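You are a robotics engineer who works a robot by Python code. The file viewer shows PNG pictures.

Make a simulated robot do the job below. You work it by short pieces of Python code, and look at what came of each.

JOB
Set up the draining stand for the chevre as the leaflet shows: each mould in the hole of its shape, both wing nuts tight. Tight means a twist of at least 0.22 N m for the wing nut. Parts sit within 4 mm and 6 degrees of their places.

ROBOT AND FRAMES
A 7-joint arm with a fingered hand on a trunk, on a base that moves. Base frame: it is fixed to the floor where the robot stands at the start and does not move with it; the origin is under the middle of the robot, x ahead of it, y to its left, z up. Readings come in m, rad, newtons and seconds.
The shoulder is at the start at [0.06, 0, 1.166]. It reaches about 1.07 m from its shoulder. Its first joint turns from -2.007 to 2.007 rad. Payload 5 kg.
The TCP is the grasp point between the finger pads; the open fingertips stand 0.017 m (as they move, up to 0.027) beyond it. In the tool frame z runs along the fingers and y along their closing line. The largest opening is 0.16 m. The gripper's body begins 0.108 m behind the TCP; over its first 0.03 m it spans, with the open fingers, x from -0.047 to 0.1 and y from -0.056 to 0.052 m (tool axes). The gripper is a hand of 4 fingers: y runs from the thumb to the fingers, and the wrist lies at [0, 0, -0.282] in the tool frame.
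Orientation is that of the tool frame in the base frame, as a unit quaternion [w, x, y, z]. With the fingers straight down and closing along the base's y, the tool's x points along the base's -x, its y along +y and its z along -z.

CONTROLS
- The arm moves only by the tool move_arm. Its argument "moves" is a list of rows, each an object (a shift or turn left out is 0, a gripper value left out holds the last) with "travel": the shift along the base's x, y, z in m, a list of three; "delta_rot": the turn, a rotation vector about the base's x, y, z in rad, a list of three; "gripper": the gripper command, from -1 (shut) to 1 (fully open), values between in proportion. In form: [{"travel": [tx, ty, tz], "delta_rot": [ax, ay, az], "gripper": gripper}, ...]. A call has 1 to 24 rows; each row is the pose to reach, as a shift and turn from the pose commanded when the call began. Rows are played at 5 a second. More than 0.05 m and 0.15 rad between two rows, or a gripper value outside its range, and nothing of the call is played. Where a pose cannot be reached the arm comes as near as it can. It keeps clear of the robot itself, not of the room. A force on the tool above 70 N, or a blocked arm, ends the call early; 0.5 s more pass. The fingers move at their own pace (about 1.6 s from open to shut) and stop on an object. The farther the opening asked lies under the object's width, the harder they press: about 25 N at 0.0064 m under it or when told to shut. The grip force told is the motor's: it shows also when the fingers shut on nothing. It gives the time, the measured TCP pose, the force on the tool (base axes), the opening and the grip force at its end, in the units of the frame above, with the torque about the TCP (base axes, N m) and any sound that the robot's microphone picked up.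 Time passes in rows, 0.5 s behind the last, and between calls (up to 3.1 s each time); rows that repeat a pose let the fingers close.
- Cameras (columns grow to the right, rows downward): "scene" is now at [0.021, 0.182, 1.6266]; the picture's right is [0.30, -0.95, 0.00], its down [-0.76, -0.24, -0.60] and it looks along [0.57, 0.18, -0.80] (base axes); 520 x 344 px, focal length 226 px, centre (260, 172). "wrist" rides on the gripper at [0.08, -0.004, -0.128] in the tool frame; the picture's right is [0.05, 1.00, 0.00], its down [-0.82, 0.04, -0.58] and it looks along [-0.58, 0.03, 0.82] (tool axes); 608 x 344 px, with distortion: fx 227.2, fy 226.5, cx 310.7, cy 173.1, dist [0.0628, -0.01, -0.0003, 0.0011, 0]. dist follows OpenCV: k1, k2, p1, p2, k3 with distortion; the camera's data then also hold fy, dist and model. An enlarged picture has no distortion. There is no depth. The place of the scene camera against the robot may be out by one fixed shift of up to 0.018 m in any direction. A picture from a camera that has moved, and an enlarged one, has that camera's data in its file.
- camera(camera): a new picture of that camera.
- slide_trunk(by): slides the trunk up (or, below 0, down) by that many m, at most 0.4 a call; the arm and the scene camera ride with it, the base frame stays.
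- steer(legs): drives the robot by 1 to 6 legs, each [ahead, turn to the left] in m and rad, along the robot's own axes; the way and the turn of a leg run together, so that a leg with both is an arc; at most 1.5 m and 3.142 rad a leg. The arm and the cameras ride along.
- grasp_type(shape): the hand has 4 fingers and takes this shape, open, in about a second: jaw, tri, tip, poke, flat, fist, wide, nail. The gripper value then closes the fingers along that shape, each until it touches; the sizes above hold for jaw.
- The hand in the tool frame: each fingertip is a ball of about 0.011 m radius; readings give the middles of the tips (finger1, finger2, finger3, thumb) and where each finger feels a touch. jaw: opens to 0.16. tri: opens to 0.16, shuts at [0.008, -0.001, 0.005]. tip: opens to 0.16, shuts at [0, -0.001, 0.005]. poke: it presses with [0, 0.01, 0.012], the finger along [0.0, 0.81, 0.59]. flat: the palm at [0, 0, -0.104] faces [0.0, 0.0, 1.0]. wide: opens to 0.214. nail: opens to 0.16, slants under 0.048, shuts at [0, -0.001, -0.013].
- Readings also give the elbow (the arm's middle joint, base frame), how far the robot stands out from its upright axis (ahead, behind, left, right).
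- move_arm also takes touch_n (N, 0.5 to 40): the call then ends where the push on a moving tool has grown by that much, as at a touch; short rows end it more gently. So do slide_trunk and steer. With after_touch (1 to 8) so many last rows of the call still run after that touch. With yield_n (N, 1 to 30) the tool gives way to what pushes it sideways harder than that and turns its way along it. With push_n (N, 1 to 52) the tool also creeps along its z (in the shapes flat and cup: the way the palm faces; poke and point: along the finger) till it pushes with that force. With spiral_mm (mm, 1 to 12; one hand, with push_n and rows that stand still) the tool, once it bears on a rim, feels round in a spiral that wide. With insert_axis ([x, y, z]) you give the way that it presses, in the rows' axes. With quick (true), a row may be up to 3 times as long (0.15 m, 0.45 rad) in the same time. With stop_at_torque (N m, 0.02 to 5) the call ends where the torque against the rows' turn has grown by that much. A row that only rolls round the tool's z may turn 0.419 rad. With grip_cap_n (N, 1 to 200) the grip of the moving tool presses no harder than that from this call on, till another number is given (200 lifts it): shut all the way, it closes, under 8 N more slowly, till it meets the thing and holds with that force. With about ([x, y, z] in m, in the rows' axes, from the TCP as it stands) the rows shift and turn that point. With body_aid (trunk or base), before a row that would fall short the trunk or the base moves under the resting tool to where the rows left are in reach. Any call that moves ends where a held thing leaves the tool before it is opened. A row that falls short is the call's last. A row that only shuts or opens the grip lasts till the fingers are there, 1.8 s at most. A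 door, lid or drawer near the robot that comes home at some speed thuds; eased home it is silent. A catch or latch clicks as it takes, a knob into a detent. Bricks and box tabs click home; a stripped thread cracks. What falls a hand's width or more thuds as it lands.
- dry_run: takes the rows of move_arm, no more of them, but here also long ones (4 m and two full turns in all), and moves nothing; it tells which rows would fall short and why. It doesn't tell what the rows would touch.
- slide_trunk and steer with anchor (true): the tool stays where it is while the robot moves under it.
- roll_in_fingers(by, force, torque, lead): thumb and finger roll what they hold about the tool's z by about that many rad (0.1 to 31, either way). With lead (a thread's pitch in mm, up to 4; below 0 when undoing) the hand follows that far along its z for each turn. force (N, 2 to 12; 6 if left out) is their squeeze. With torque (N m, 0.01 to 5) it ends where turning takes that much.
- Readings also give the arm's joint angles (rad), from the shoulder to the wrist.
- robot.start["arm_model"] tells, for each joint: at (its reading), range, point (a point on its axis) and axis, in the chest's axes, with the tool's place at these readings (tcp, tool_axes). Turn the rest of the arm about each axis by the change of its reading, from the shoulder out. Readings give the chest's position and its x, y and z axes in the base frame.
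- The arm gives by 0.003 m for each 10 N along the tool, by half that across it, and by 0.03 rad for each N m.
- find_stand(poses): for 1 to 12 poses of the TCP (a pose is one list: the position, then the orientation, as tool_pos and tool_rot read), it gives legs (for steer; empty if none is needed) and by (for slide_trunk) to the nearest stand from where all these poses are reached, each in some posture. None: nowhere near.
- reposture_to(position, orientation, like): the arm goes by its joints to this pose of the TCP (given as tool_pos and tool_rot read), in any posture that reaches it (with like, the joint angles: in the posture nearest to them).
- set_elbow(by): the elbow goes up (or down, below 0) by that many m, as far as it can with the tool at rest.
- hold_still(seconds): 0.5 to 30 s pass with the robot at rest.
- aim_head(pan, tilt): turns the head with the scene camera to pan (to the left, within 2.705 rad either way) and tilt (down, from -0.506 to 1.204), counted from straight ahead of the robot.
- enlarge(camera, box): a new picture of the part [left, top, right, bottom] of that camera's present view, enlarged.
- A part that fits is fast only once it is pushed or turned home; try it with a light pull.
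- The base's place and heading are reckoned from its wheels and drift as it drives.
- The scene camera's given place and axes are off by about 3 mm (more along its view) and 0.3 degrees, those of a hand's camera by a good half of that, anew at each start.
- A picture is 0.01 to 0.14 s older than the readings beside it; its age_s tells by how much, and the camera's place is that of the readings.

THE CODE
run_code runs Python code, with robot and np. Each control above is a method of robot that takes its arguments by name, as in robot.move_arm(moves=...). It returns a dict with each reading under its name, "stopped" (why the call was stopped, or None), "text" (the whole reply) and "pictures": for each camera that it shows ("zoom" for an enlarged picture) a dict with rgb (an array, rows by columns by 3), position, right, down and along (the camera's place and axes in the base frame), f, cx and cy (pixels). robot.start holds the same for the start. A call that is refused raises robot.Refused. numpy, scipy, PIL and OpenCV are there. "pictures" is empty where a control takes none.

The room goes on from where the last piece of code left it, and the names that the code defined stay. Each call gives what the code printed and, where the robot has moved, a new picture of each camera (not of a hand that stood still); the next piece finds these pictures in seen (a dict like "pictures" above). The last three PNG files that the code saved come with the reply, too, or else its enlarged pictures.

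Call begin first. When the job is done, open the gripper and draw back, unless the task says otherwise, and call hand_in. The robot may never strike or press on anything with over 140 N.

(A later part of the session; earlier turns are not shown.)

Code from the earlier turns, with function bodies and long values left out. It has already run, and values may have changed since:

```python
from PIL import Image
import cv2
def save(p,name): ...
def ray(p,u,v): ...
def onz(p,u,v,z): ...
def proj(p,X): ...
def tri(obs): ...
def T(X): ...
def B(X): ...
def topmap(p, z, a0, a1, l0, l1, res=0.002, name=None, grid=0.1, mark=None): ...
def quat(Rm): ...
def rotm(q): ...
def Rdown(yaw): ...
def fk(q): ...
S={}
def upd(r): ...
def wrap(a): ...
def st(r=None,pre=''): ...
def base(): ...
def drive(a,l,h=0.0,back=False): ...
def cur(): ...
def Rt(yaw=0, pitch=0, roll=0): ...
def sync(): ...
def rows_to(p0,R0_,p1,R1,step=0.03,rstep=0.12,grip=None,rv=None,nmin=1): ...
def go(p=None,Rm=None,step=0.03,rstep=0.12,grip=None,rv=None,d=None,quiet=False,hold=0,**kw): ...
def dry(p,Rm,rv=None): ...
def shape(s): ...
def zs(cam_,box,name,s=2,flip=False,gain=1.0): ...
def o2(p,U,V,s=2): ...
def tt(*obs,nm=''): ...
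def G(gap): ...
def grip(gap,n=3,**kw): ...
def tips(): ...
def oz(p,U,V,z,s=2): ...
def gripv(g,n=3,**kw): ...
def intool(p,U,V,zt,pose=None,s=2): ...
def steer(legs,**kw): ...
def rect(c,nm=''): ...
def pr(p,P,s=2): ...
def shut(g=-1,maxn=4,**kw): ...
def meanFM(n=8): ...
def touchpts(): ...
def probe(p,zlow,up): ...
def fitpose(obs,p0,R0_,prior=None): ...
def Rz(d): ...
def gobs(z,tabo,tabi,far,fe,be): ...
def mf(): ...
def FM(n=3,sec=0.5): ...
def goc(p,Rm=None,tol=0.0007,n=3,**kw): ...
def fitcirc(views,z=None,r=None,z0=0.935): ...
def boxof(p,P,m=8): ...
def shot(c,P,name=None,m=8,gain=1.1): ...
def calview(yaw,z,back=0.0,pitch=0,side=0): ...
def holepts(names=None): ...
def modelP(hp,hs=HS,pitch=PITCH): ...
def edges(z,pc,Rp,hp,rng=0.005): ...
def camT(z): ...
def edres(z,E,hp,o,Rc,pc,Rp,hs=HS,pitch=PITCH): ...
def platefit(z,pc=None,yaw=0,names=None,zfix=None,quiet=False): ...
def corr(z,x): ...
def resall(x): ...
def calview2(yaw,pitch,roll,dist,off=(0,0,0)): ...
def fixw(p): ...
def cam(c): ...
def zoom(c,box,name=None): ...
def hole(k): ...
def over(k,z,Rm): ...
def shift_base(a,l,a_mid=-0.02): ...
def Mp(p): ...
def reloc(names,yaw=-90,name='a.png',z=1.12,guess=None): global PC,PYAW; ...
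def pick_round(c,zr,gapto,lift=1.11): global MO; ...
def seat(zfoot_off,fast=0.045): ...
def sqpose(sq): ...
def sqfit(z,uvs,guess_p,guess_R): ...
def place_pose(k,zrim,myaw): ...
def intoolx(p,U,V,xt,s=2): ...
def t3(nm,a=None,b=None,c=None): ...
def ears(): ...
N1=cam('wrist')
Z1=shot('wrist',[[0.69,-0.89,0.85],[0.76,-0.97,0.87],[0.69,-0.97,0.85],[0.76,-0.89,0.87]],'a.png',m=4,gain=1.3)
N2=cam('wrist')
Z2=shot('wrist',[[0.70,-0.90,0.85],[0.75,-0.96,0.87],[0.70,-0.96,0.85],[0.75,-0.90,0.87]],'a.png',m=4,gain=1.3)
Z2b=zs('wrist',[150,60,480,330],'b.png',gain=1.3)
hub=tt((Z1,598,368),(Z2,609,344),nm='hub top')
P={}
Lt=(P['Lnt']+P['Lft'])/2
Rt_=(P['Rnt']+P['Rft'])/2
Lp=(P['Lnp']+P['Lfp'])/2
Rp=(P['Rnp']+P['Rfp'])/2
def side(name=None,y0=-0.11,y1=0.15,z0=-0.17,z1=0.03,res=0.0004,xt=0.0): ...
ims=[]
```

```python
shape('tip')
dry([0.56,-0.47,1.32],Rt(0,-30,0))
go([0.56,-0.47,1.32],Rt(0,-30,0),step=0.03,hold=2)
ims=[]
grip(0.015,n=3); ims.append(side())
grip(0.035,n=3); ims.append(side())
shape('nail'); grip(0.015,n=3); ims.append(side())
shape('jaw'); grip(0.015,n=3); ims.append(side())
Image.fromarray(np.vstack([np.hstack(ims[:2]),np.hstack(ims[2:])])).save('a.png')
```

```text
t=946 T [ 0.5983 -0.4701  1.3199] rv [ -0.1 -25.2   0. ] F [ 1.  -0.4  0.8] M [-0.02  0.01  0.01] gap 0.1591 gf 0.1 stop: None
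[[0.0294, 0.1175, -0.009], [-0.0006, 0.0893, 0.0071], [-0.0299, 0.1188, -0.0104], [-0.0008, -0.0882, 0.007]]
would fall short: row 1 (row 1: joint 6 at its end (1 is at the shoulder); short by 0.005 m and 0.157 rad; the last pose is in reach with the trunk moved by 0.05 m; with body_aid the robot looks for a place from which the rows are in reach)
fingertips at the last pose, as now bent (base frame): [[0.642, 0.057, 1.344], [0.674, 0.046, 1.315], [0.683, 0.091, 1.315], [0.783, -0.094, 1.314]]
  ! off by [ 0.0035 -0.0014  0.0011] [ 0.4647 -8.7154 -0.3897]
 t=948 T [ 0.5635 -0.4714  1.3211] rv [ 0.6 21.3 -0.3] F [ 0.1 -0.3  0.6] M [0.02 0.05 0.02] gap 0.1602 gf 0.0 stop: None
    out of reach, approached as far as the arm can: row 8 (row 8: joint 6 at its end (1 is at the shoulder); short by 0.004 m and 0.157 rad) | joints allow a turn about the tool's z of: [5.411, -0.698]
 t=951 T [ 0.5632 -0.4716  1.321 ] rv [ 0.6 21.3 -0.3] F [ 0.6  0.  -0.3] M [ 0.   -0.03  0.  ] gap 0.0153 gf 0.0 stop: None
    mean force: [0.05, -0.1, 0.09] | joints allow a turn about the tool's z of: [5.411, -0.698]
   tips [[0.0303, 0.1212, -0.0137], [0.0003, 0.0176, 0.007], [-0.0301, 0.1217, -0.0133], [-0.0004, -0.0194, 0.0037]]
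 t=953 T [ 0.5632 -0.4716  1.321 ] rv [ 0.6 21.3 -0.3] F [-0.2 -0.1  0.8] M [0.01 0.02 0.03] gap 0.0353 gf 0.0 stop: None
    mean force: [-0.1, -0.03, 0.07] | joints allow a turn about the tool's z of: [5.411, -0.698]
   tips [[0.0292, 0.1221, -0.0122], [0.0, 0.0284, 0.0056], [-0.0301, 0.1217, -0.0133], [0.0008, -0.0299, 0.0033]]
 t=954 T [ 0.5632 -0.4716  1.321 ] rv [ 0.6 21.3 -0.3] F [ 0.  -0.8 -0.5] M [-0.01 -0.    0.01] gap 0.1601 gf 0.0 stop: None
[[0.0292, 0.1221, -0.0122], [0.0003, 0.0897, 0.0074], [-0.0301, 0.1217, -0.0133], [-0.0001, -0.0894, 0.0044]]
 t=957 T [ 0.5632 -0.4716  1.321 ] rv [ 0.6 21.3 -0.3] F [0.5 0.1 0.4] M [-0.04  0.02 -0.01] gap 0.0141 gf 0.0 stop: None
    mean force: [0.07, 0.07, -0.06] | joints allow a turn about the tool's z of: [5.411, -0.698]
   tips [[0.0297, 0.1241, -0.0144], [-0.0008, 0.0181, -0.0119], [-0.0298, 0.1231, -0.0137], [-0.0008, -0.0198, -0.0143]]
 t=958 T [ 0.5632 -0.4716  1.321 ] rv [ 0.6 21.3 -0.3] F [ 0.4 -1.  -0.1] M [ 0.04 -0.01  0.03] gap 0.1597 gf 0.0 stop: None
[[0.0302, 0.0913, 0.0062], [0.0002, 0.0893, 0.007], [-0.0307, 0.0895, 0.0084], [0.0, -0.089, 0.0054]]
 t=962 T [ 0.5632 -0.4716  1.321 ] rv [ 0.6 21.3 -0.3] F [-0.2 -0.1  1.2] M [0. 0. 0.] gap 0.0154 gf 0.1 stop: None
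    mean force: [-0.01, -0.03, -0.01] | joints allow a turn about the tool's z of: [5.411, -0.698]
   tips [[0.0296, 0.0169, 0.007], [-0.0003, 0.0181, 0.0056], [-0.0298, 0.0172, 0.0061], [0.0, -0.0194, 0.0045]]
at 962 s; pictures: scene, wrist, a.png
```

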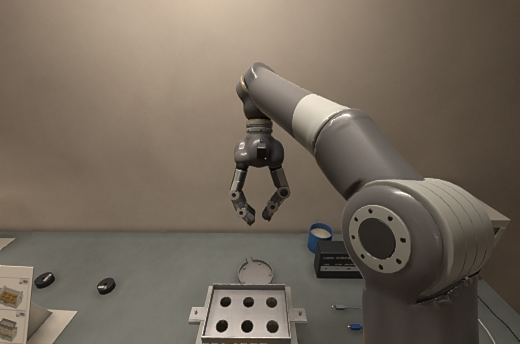

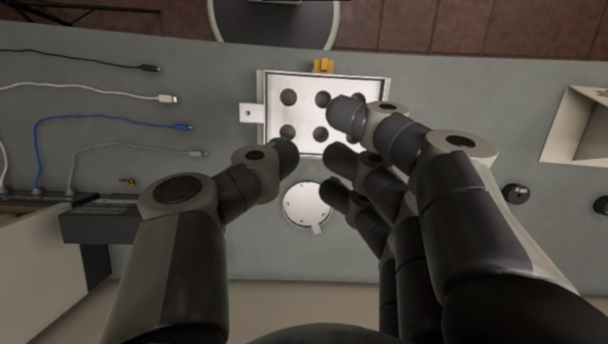

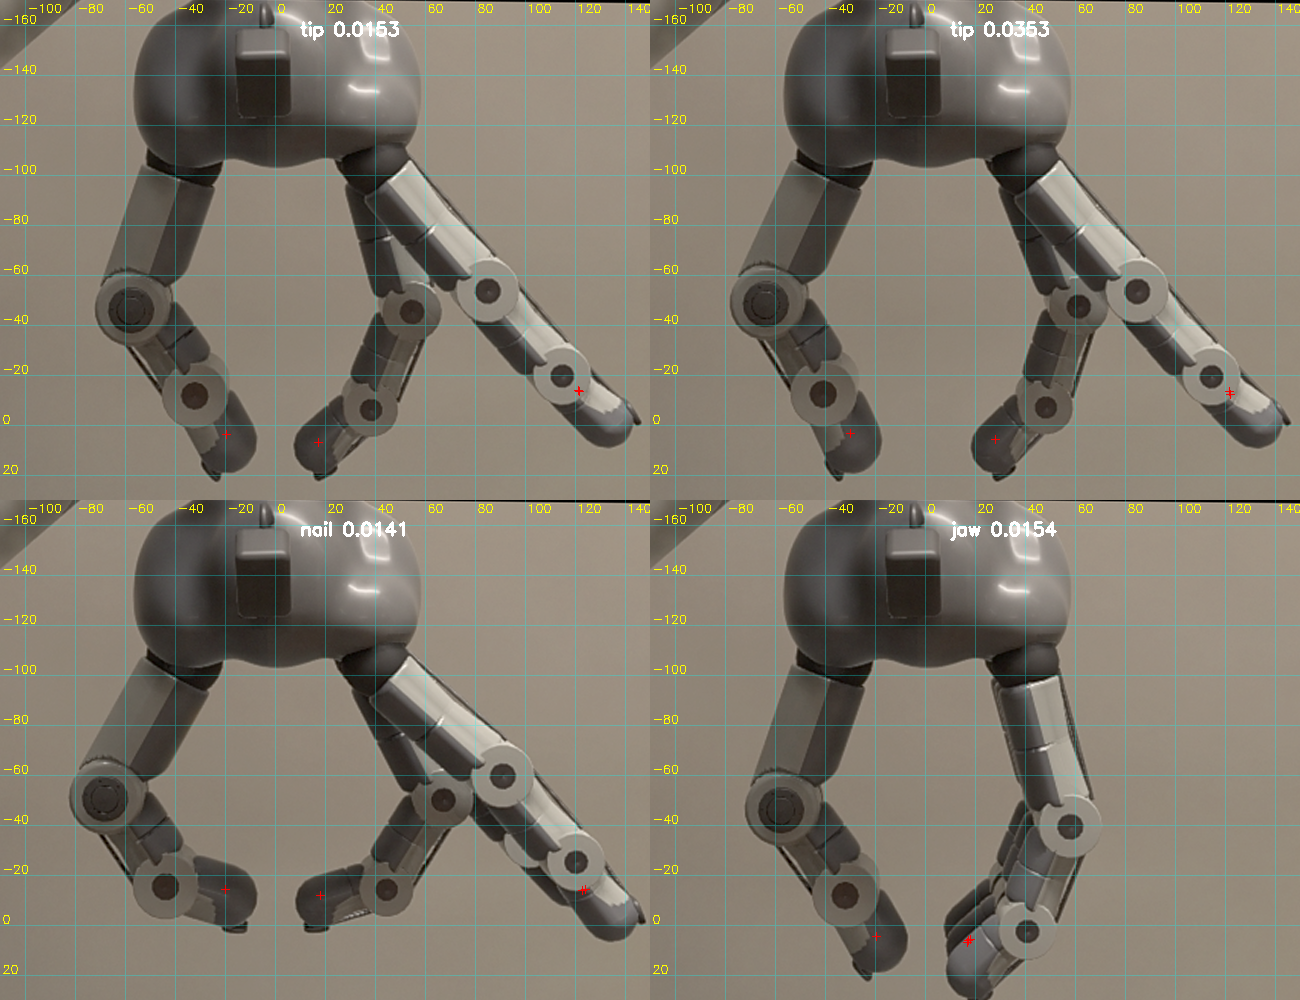

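```python
ims=[]
gripv(1.0,4); ims.append(side(y0=-0.12,y1=0.14))
grip(0.12,n=4); ims.append(side(y0=-0.12,y1=0.14))
shape('tip'); ims.append(side(y0=-0.12,y1=0.14))
grip(0.003,n=4); ims.append(side(y0=-0.12,y1=0.14))
Image.fromarray(np.vstack([np.hstack(ims[:2]),np.hstack(ims[2:])])).save('a.png')
pc,Rc=cur()
z=shot('scene',[pc+Rc@[0,y,z] for y in(-0.045,0.045) for z in (-0.03,0.025)],'b.png',m=1,gain=1.6)
```

```text
t=964 T [ 0.5632 -0.4716  1.321 ] rv [ 0.6 21.3 -0.3] F [ 0.6 -0.6  0.1] M [-0.02 -0.01  0.  ] gap 0.1593 gf 0.1 stop: None
    mean force: [0.01, 0.12, -0.13] | joints allow a turn about the tool's z of: [5.411, -0.698]
   tips [[0.0305, 0.091, 0.0056], [0.0002, 0.0911, 0.0063], [-0.0306, 0.0902, 0.0064], [0.0002, -0.0918, 0.0038]]
 t=966 T [ 0.5632 -0.4716  1.321 ] rv [ 0.6 21.3 -0.3] F [ 1.4 -0.1 -0.2] M [-0.04  0.02  0.  ] gap 0.1184 gf 0.0 stop: None
    mean force: [-0.11, 0.04, -0.03] | joints allow a turn about the tool's z of: [5.411, -0.698]
   tips [[0.0305, 0.0702, 0.0069], [0.0, 0.0698, 0.0065], [-0.0307, 0.0692, 0.0067], [0.0001, -0.0718, 0.0041]]
 t=967 T [ 0.5632 -0.4716  1.3211] rv [ 0.6 21.3 -0.3] F [1.  0.3 0. ] M [ 0.06 -0.02  0.  ] gap 0.1592 gf 0.1 stop: None
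[[0.0298, 0.1199, -0.0127], [-0.0002, 0.0906, 0.0059], [-0.0301, 0.1203, -0.0114], [0.0, -0.0919, 0.004]]
 t=973 T [ 0.5632 -0.4716  1.321 ] rv [ 0.6 21.3 -0.3] F [-0.1 -0.4  0.6] M [ 0.   -0.01 -0.03] gap 0.0005 gf 0.1 stop: None
    mean force: [-0.06, 0.11, 0.06] | joints allow a turn about the tool's z of: [5.411, -0.698]
   tips [[0.03, 0.1256, -0.0147], [-0.0008, 0.0068, 0.007], [-0.0299, 0.1244, -0.0151], [0.0, -0.0179, 0.0047]]
at 973 s; pictures: scene, wrist, a.png, b.png
```

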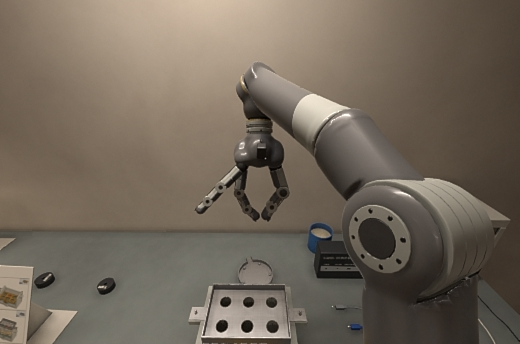

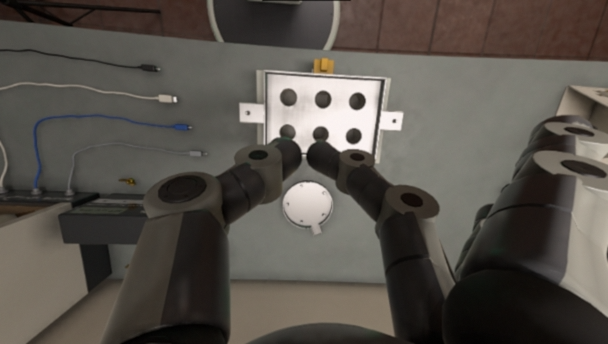

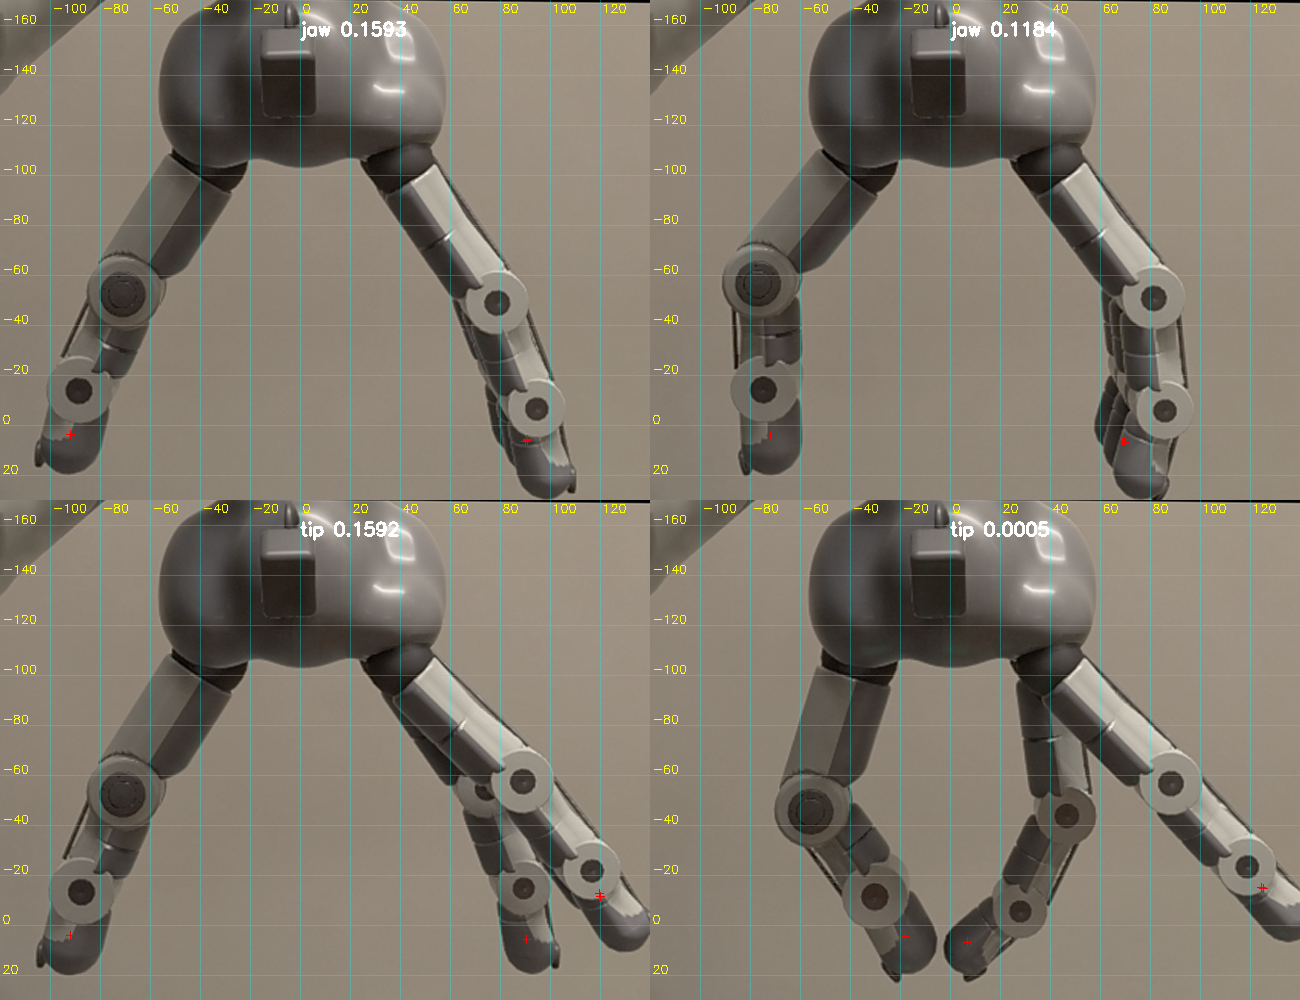

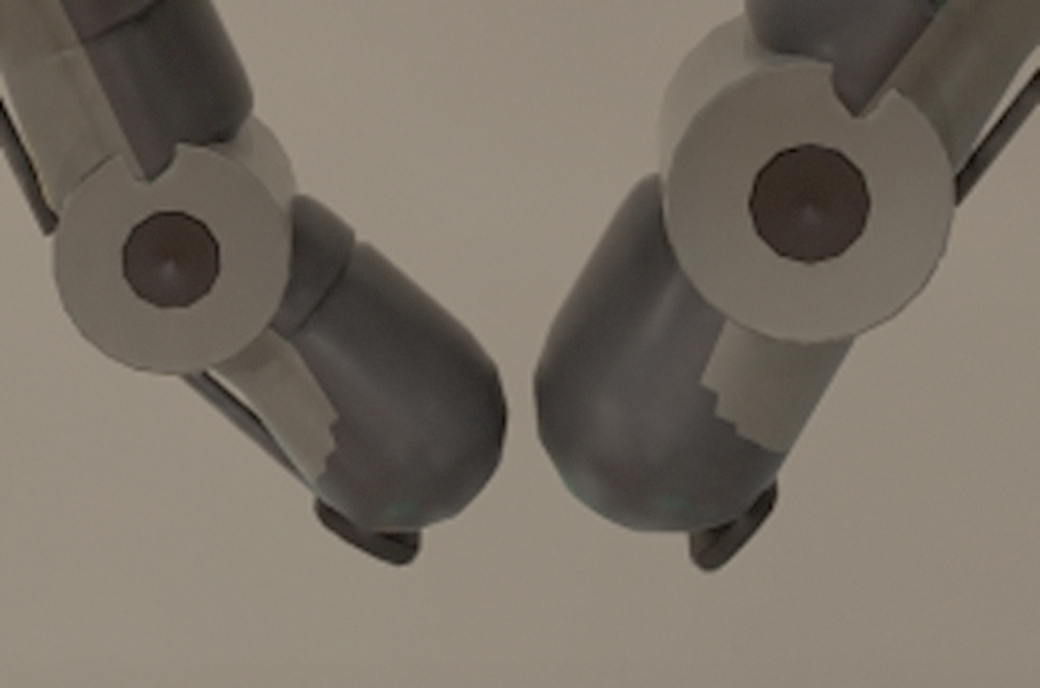

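```python
shape('jaw')
upd(robot.aim_head(pan=-0.5,tilt=0.9))
go([0.58,-0.60,1.20],Rt(0,0,0),step=0.03,quiet=True)
Rp=Rt(-90,0,-5)
t1=np.array([0.0304,0.091,0.006])
def tcp_for(Pw,t,Rm): return np.array(Pw)-Rm@np.array(t)
go([0.60,-0.90,1.10],Rp,step=0.03)
go(tcp_for([0.715,-0.947,0.92],t1,Rp),Rp,step=0.015,touch_n=4,hold=2)
print(tips(),T(S['elbow']),S['joint angles'])
PN=[[0.70,-0.90,0.85],[0.765,-0.97,0.87],[0.70,-0.97,0.85],[0.765,-0.90,0.87]]
Z3=shot('wrist',PN,'a.png',m=10,gain=1.4)
```

```text
t=974 T [ 0.5632 -0.4716  1.321 ] rv [ 0.6 21.3 -0.3] F [-0.3 -1.5  0.5] M [0.01 0.04 0.01] gap 0.1597 gf 0.0 stop: None
[[0.0304, 0.093, 0.0058], [0.0007, 0.0856, 0.0086], [-0.03, 0.0914, 0.0054], [-0.0006, -0.0872, 0.0075]]
  ! off by [ 0.0034 -0.0016  0.0017] [ 1.0194 -8.6123 -0.0948]
  ! off by [ 0.003  -0.0018  0.002 ] [-8.3266 -0.6316  0.8611]
 t=980 T [ 0.603  -0.9018  1.102 ] rv [-10.   -3.1 -89.3] F [-0.4 -0.2  0. ] M [0.03 0.   0.01] gap 0.1597 gf 0.0 stop: None
    joints allow a turn about the tool's z of: [3.84, -2.269]
  ! off by [ 0.0035 -0.0015  0.0017] [-8.4887 -0.5745  0.8185]
 t=988 T [ 0.6284 -0.9789  0.9356] rv [-10.1  -3.2 -89.3] F [ 0.3  0.1 -0.7] M [-0.   -0.02 -0.01] gap 0.1597 gf 0.0 stop: None
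    mean force: [0.16, -0.04, -0.24] | joints allow a turn about the tool's z of: [5.585, -2.618]
[[ 0.7184 -0.9496  0.9178]
 [ 0.719  -0.9801  0.9225]
 [ 0.7177 -1.0092  0.9266]
 [ 0.5355 -0.9802  0.9385]] [ 0.3516 -0.7798  1.4206] [0.653, 0.628, 0.14, 1.607, -0.604, 1.079, -0.648]
at 988 s; pictures: scene, wrist, a.png
```

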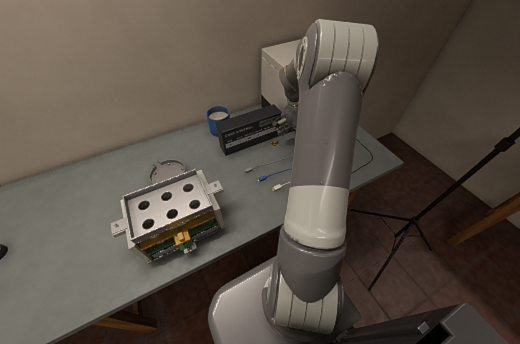

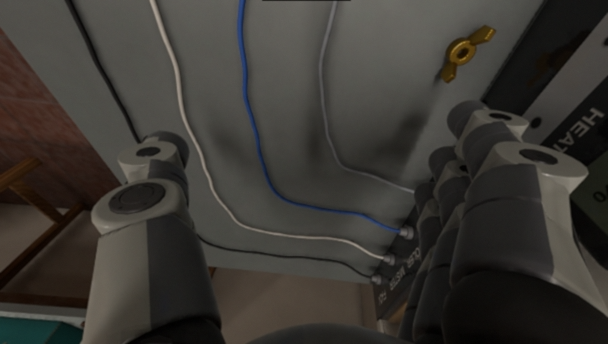

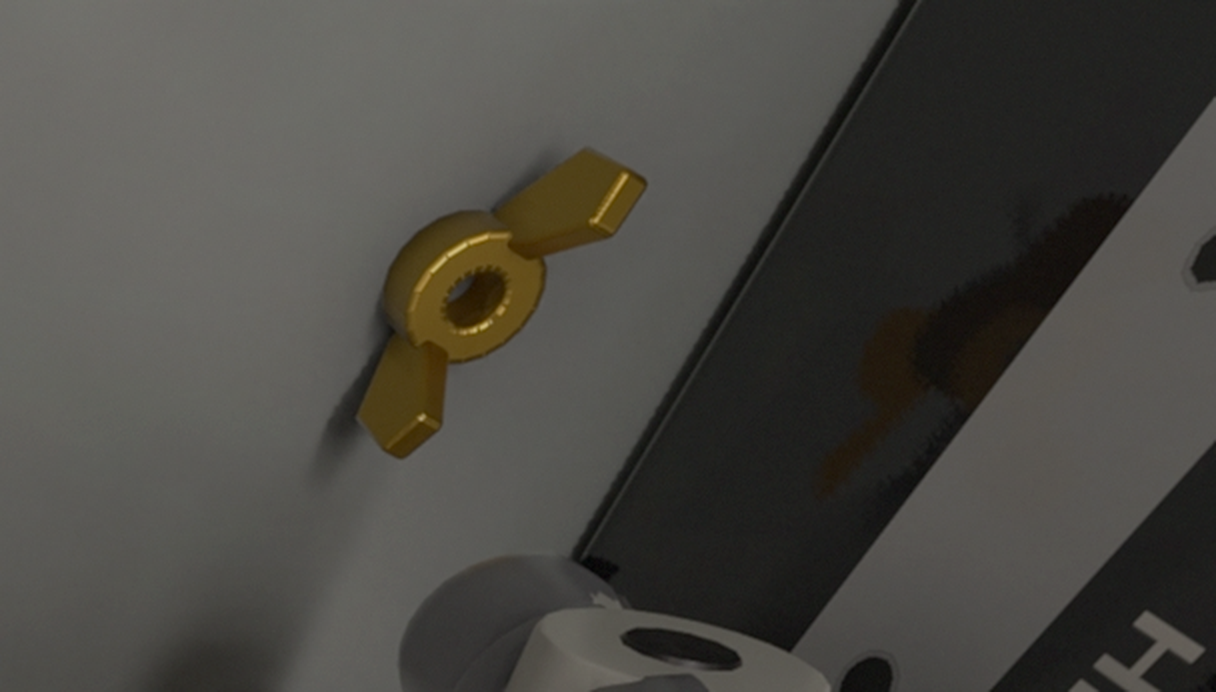

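```python
sync(); Rp=cur()[1]
print('hub',oz(Z3,476,298,0.8597),'R tip',oz(Z3,395,455,0.869),'L tip',oz(Z3,637,177,0.869),'box',oz(Z3,583,560,0.851),oz(Z3,918,5,0.851))
go(tcp_for([0.739,-0.948,0.895],t1,Rp),Rp,step=0.005,touch_n=2,hold=2)
print(tips())
Z4=shot('wrist',PN,'a.png',m=10,gain=1.4)
```

```text
hub [ 0.725  -0.9321  0.8597] R tip [ 0.7192 -0.949   0.869 ] L tip [ 0.7317 -0.916   0.869 ] box [ 0.7621 -0.9686  0.851 ] [ 0.7629 -0.9004  0.851 ]
 t=990 T [ 0.6473 -0.9771  0.912 ] rv [-10.1  -3.2 -89.3] F [-0.5  0.8  0.4] M [-0.04 -0.    0.02] gap 0.1597 gf 0.2 stop: None
    mean force: [0.05, 0.51, -0.09] | joints allow a turn about the tool's z of: [5.411, -2.618]
[[ 0.7374 -0.9478  0.8942]
 [ 0.738  -0.9782  0.8989]
 [ 0.7367 -1.0073  0.903 ]
 [ 0.5545 -0.9783  0.9149]]
at 990 s; pictures: scene, wrist, a.png
```

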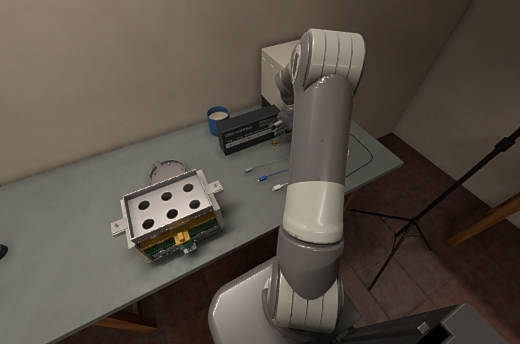

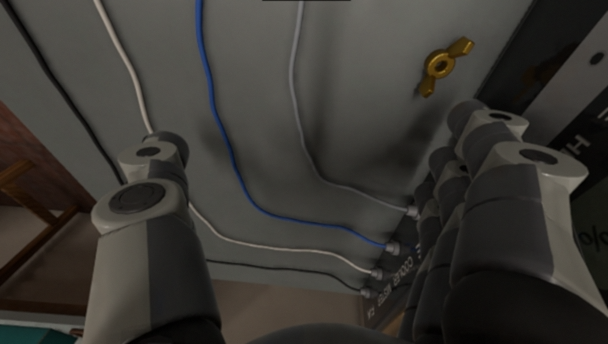

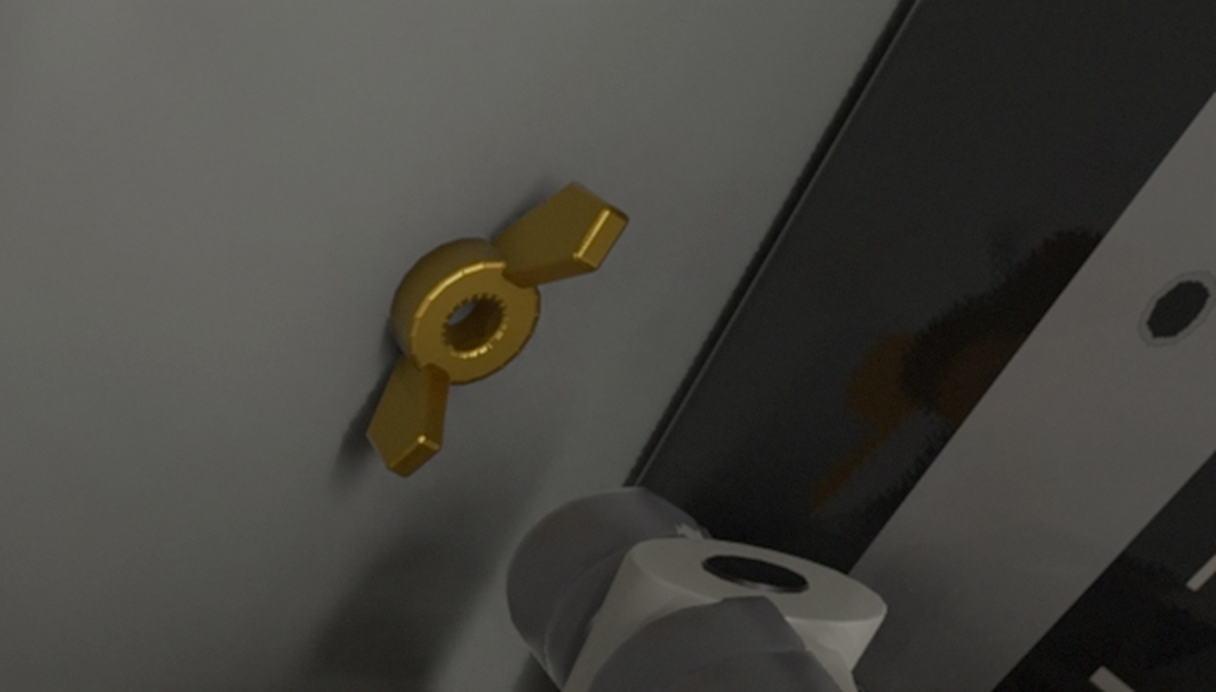

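```python
r=go(tcp_for([0.739,-0.9485,0.866],t1,Rp),Rp,step=0.003,touch_n=2,hold=1)
print(tips())
if not r['stopped']:
    r=go(tcp_for([0.722,-0.9495,0.866],t1,Rp),Rp,step=0.002,touch_n=2,hold=1)
    print(tips())
Z4=shot('wrist',PN,'a.png',m=10,gain=1.4)
```

```text
t=993 T [ 0.6506 -0.9775  0.8821] rv [-10.1  -3.1 -89.3] F [-0.1  0.6 -0.3] M [ 0.02 -0.    0.02] gap 0.1597 gf 0.0 stop: None
    joints allow a turn about the tool's z of: [5.236, -2.618]
[[ 0.7406 -0.9481  0.8643]
 [ 0.7412 -0.9786  0.8689]
 [ 0.7399 -1.0077  0.8729]
 [ 0.5577 -0.9787  0.8851]]
 t=995 T [ 0.6313 -0.9787  0.8828] rv [-10.   -3.3 -89.3] F [ 0.3  0.3 -0.1] M [ 0.    0.   -0.01] gap 0.1597 gf 0.0 stop: None
    joints allow a turn about the tool's z of: [5.236, -2.618]
[[ 0.7213 -0.9493  0.8652]
 [ 0.722  -0.9798  0.8698]
 [ 0.7206 -1.0089  0.8739]
 [ 0.5384 -0.9799  0.8855]]
at 995 s; pictures: scene, wrist, a.png
```

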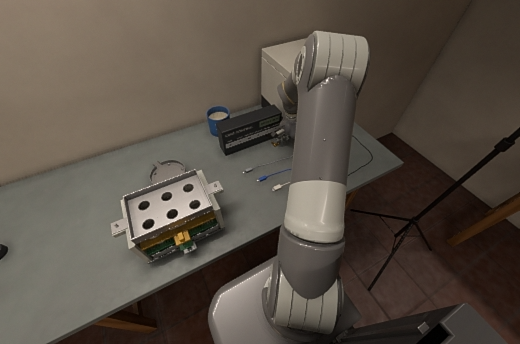

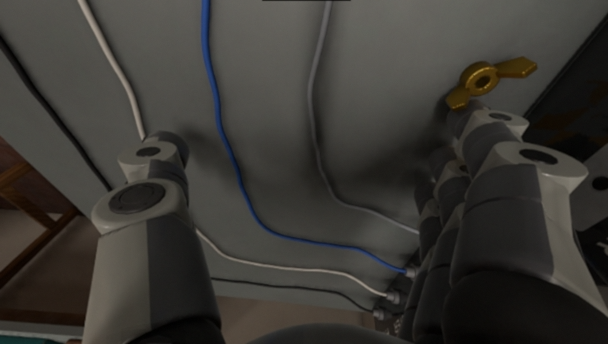

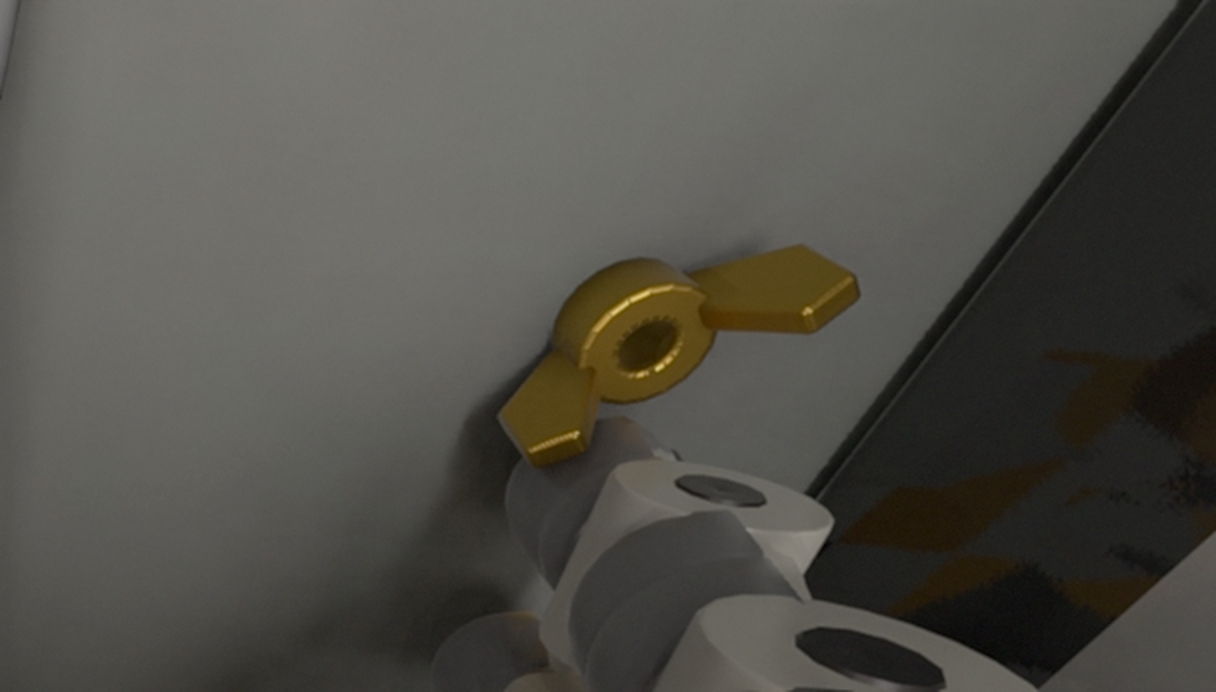

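```python
def nutpose(Z,hubuv,e1,e2,zb=0.851):
    h=oz(Z,*hubuv,zb+0.0087); a=oz(Z,*e1,zb+0.0194); b=oz(Z,*e2,zb+0.0194)
    d=a-b; ang=np.degrees(np.arctan2(d[1],d[0]))
    print('hub',h,'mid',(a+b)/2,'len',np.linalg.norm(d),'dir of e1 (deg from +a)',ang); return h,ang
nutpose(Z4,(649,346),(556,450),(832,303))
r=go(tcp_for([0.712,-0.947,0.866],t1,Rp),Rp,step=0.002,touch_n=2,quiet=True)
r=go(tcp_for([0.706,-0.9405,0.866],t1,Rp),Rp,step=0.002,touch_n=2,hold=1)
print(tips())
Z4=shot('wrist',PN,'a.png',m=10,gain=1.4)
```

```text
hub [ 0.7199 -0.9325  0.8597] mid [ 0.7196 -0.9325  0.8704] len 0.02962896859323891 dir of e1 (deg from +a) -136.41757494249805
 t=998 T [ 0.6163 -0.971   0.8818] rv [ -9.9  -3.3 -89.2] F [-0.3 -0.8 -0.4] M [-0.02  0.03  0.  ] gap 0.1597 gf 0.1 stop: None
    joints allow a turn about the tool's z of: [5.236, -2.618]
[[ 0.7063 -0.9414  0.8644]
 [ 0.707  -0.9719  0.869 ]
 [ 0.7057 -1.001   0.873 ]
 [ 0.5234 -0.9726  0.8844]]
at 998 s; pictures: scene, wrist, a.png
```

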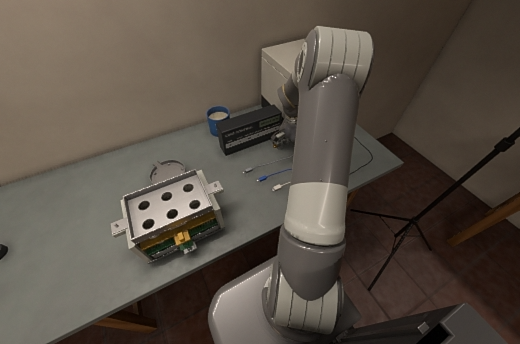

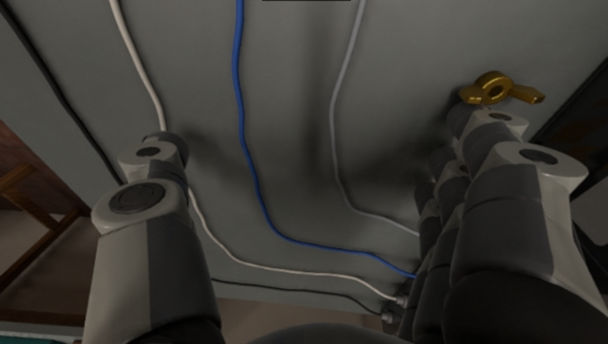

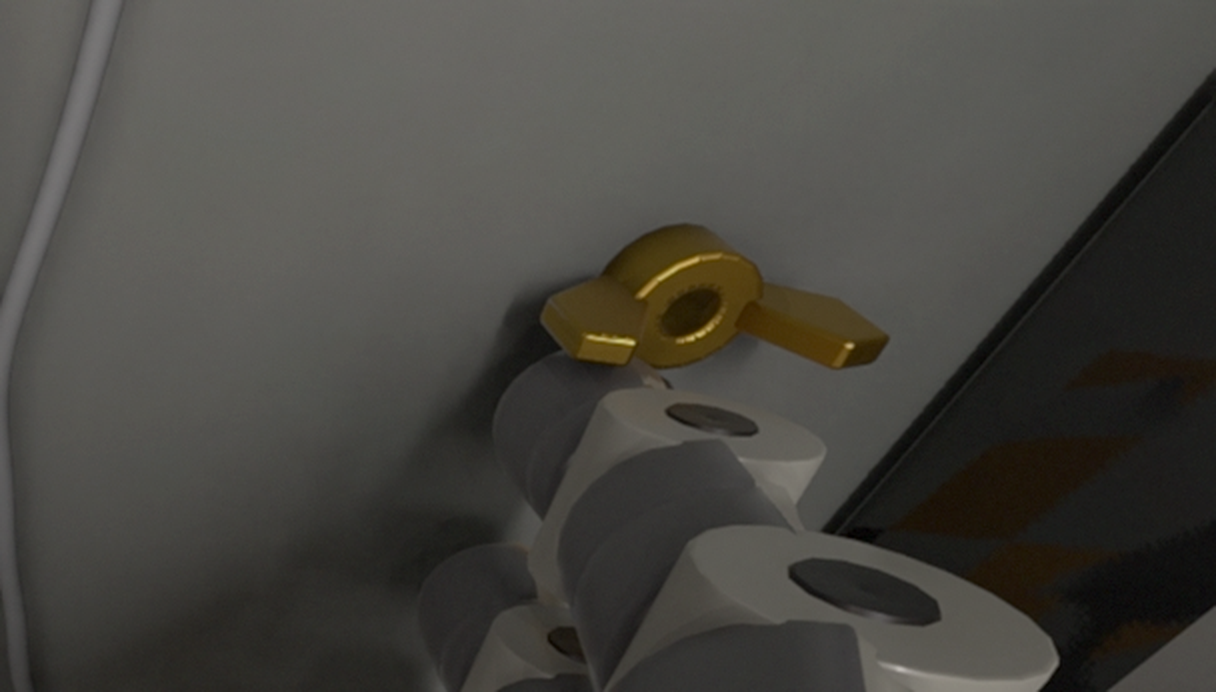

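```python
nutpose(Z4,(692,313),(605,350),(862,351))
go(d=[-0.001,-0.004,0.004],step=0.002,quiet=True)
go(d=[0,0,0.04],step=0.01,quiet=True)
go([0.60,-0.92,1.02],Rt(-90,0,0),step=0.03,quiet=True)
go([0.64,-0.92,1.02],Rt(0,8,0),step=0.03)
shape('tip'); grip(0.022,n=3)
go([0.69,-0.929,0.92],Rt(0,8,0),step=0.01,touch_n=3,hold=2)
print(tips(),S['joint angles'])
PN=[[0.69,-0.90,0.85],[0.75,-0.96,0.87],[0.69,-0.96,0.85],[0.75,-0.90,0.87]]
Z5=shot('wrist',PN,'a.png',m=10,gain=1.4)
```

```text
hub [ 0.713  -0.9265  0.8597] mid [ 0.7127 -0.9264  0.8704] len 0.029489468624664616 dir of e1 (deg from +a) -174.8186078197133
 t=1005 T [ 0.6385 -0.919   1.0195] rv [ 0.5 -8.1  0. ] F [-0.3 -0.   0.4] M [ 0.02 -0.    0.  ] gap 0.1597 gf 0.0 stop: None
    joints allow a turn about the tool's z of: [6.283, -1.047]
 t=1006 T [ 0.6394 -0.9199  1.0187] rv [ 0.4 -8.  -0.1] F [0.6 0.3 0.5] M [ 0.04 -0.01 -0.01] gap 0.1597 gf 0.1 stop: None
[[0.0299, 0.1206, -0.0108], [-0.0004, 0.0914, 0.0062], [-0.0298, 0.1232, -0.0131], [-0.0004, -0.0928, 0.0044]]
 t=1009 T [ 0.6394 -0.9199  1.0187] rv [ 0.4 -8.  -0.1] F [-0.1  0.8  0.6] M [-0.02 -0.02 -0.02] gap 0.0226 gf 0.0 stop: None
    mean force: [-0.13, 0.01, 0.18] | joints allow a turn about the tool's z of: [6.283, -1.047]
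   tips [[0.0294, 0.1215, -0.0116], [-0.0001, 0.0215, 0.0063], [-0.0298, 0.1232, -0.0131], [0.0001, -0.0242, 0.0037]]
 t=1014 T [ 0.6894 -0.9287  0.9198] rv [ 0.4 -8.  -0.1] F [-0.2  0.8  0.5] M [-0.03 -0.02 -0.03] gap 0.0225 gf 0.0 stop: None
    mean force: [0.07, 0.2, -0.35] | joints allow a turn about the tool's z of: [6.283, -1.047]
[[ 0.6589 -0.8072  0.928 ]
 [ 0.6904 -0.9072  0.9137]
 [ 0.717  -0.806   0.9382]
 [ 0.6898 -0.9529  0.916 ]] [0.901, 0.698, 0.499, 1.625, -0.581, 0.92, -2.105]
at 1014 s; pictures: scene, wrist, a.png
```

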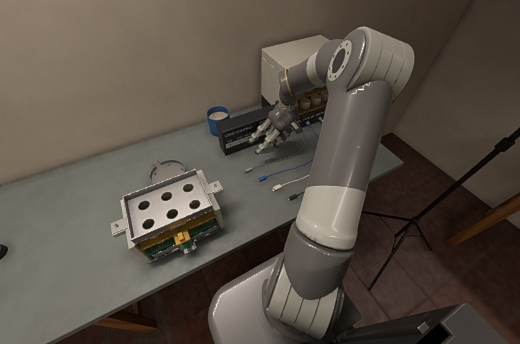

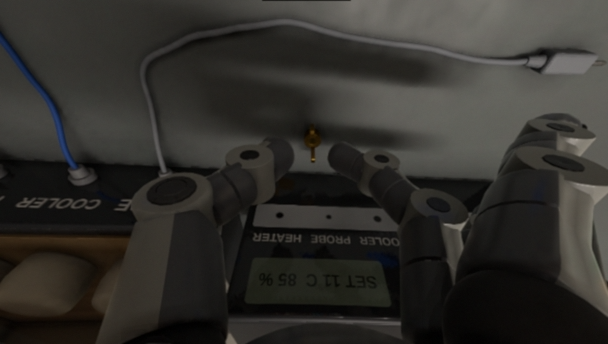

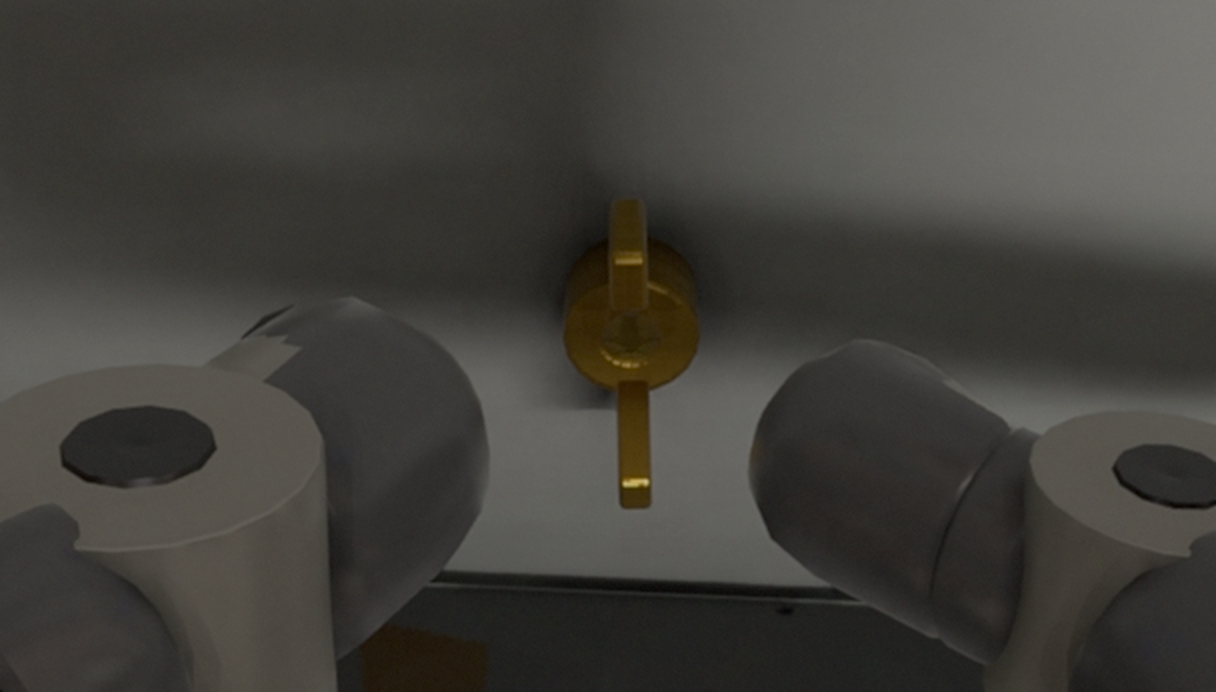

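```python
h=oz(Z5,631,336,0.8597); p1=oz(Z5,628,258,0.8716); p2=oz(Z5,635,483,0.8716); print(h,p1,p2,np.degrees(np.arctan2(*(p2-p1)[[1,0]])))
ang=np.degrees(np.arctan2(*(p2-p1)[[1,0]]))
Rg=Rt(ang,8,0)
u=np.array([np.cos(np.radians(ang)),np.sin(np.radians(ang)),0])
pin=np.array([h[0],h[1],0.8672])-0.013*u
PINCH=np.array([0,0,0.005])
go(pin-Rg@PINCH+[0,0,0.022],Rg,step=0.005,touch_n=2,hold=1)
r=go(pin-Rg@PINCH,Rg,step=0.002,touch_n=2,hold=2)
print(pin,tips())
Z6=shot('wrist',PN,'a.png',m=10,gain=1.4)
```

```text
[ 0.7154 -0.9266  0.8597] [ 0.6972 -0.9279  0.8716] [ 0.7275 -0.9256  0.8716] 4.4502891209162
 t=1016 T [ 0.7014 -0.9275  0.8957] rv [ 0.6 -8.2  4.4] F [-0.2  0.9  0.6] M [0.03 0.02 0.03] gap 0.0225 gf 0.1 stop: None
    joints allow a turn about the tool's z of: [6.283, -1.047]
 t=1019 T [ 0.7008 -0.928   0.872 ] rv [ 0.6 -8.2  4.4] F [-0.3 -0.3 -0.6] M [ 0.01 -0.06  0.02] gap 0.0225 gf 0.1 stop: None
    mean force: [-0.02, 0.53, -0.02] | joints allow a turn about the tool's z of: [6.283, -1.047]
[ 0.7024 -0.9276  0.8672] [[ 0.6608 -0.8092  0.8798]
 [ 0.7002 -0.9064  0.8659]
 [ 0.7186 -0.8034  0.8902]
 [ 0.7031 -0.952   0.8682]]
at 1019 s; pictures: scene, wrist, a.png
```

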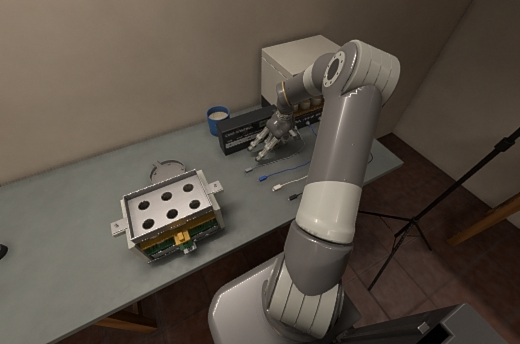

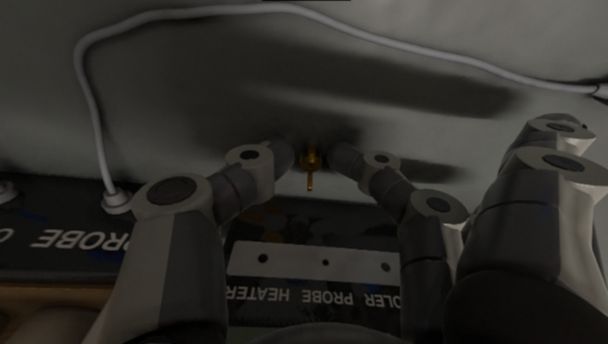

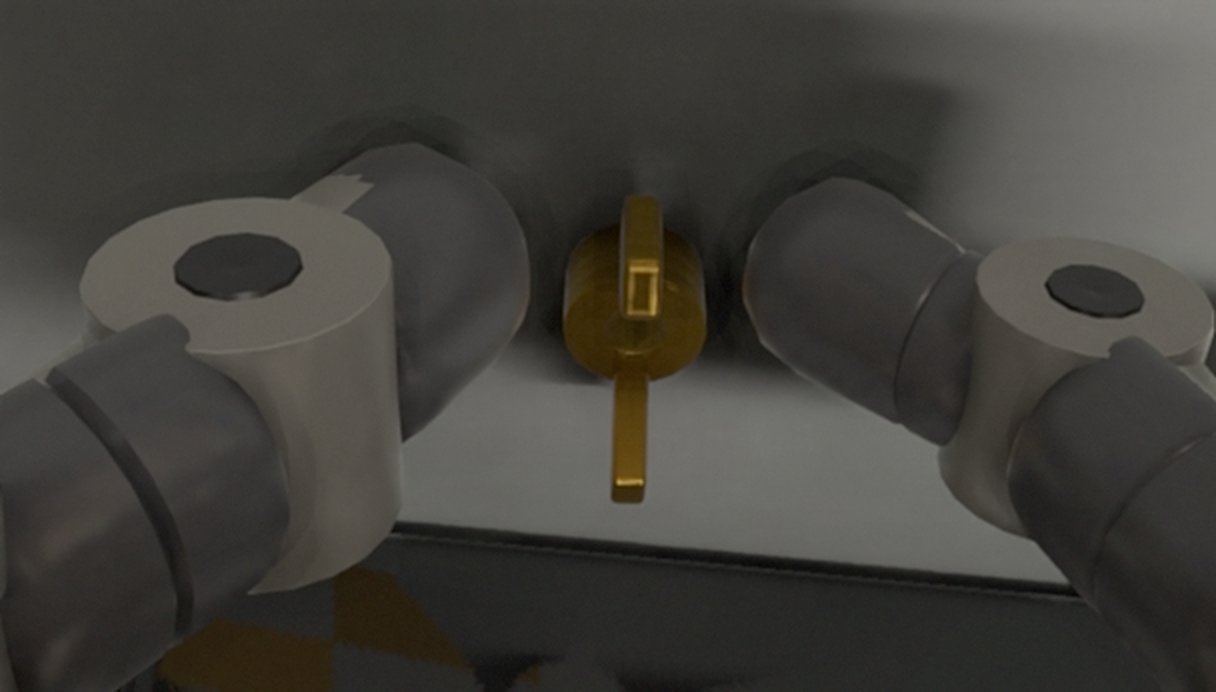

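```python
h=tt((Z6,635,331),(Z4,692,313),nm='hub'); print(oz(Z6,635,331,0.8597),oz(Z6,643,266,0.869),oz(Z6,628,484,0.8716))
tp_=tips(); print((tp_[1]+tp_[3])/2)
```

```text
hub [ 0.7128 -0.9264  0.8601] [0. 0.]
[ 0.7131 -0.9263  0.8597] [ 0.6966 -0.9276  0.869 ] [ 0.7251 -0.9255  0.8716]
[ 0.7017 -0.9292  0.867 ]
at 1019 s; pictures: none, as the robot has not moved
```

```python
go(d=[-0.002,0.0006,0.0003],step=0.001,hold=1)
grip(0.010,n=2)
shut(-1,grip_cap_n=8)
print(touchpts())
go(d=[0,0,0.004],step=0.001,hold=1)
Z7=shot('wrist',PN,'a.png',m=10,gain=1.5)
```

```text
t=1020 T [ 0.6999 -0.9279  0.8706] rv [ 0.6 -8.2  4.4] F [-0.   0.1 -0.1] M [ 0.02 -0.01 -0.03] gap 0.0225 gf 0.1 stop: None
    joints allow a turn about the tool's z of: [6.283, -1.047]
 t=1021 T [ 0.7    -0.9276  0.8706] rv [ 0.6 -8.2  4.4] F [ 1.   0.9 -0.8] M [ 0.03  0.   -0.03] gap 0.0089 gf 0.0 stop: None
    mean force: [-0.09, -0.19, 0.16] | joints allow a turn about the tool's z of: [6.283, -1.047]
   tips [[0.0303, 0.122, -0.0132], [-0.0007, 0.0176, 0.0073], [-0.0303, 0.122, -0.012], [-0.0001, -0.0181, 0.004]]
 t=1023 T [ 0.7    -0.9276  0.8706] rv [ 0.6 -8.2  4.4] F [-0.  -0.9 -0.3] M [-0.01  0.02 -0.01] gap 0.0005 gf 8.0 stop: None
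    mean force: [-0.02, -0.04, 0.02] | touch: [-, [0.0003, 0.0021, 0.0062], -, [0.0001, -0.0019, 0.0054]] | joints allow a turn about the tool's z of: [6.283, -1.047]
   tips [[0.0301, 0.105, 0.0007], [0.0001, 0.01, 0.0078], [-0.0304, 0.1053, 0.0004], [0.0009, -0.0118, 0.0035]]
[None, array([ 0.7004, -0.9254,  0.8644]), None, array([ 0.7008, -0.9294,  0.8652])]
 t=1024 T [ 0.699  -0.9288  0.8757] rv [ 0.6 -8.2  4.4] F [-0.3  0.4 -0.6] M [-0.01  0.01  0.  ] gap 0.0005 gf 7.6 stop: None
    touch: [-, [-0.0001, 0.0028, 0.0065], -, [-0.0004, -0.0023, 0.0051]] | joints allow a turn about the tool's z of: [6.283, -1.047]
at 1024 s; pictures: scene, wrist, a.png
```

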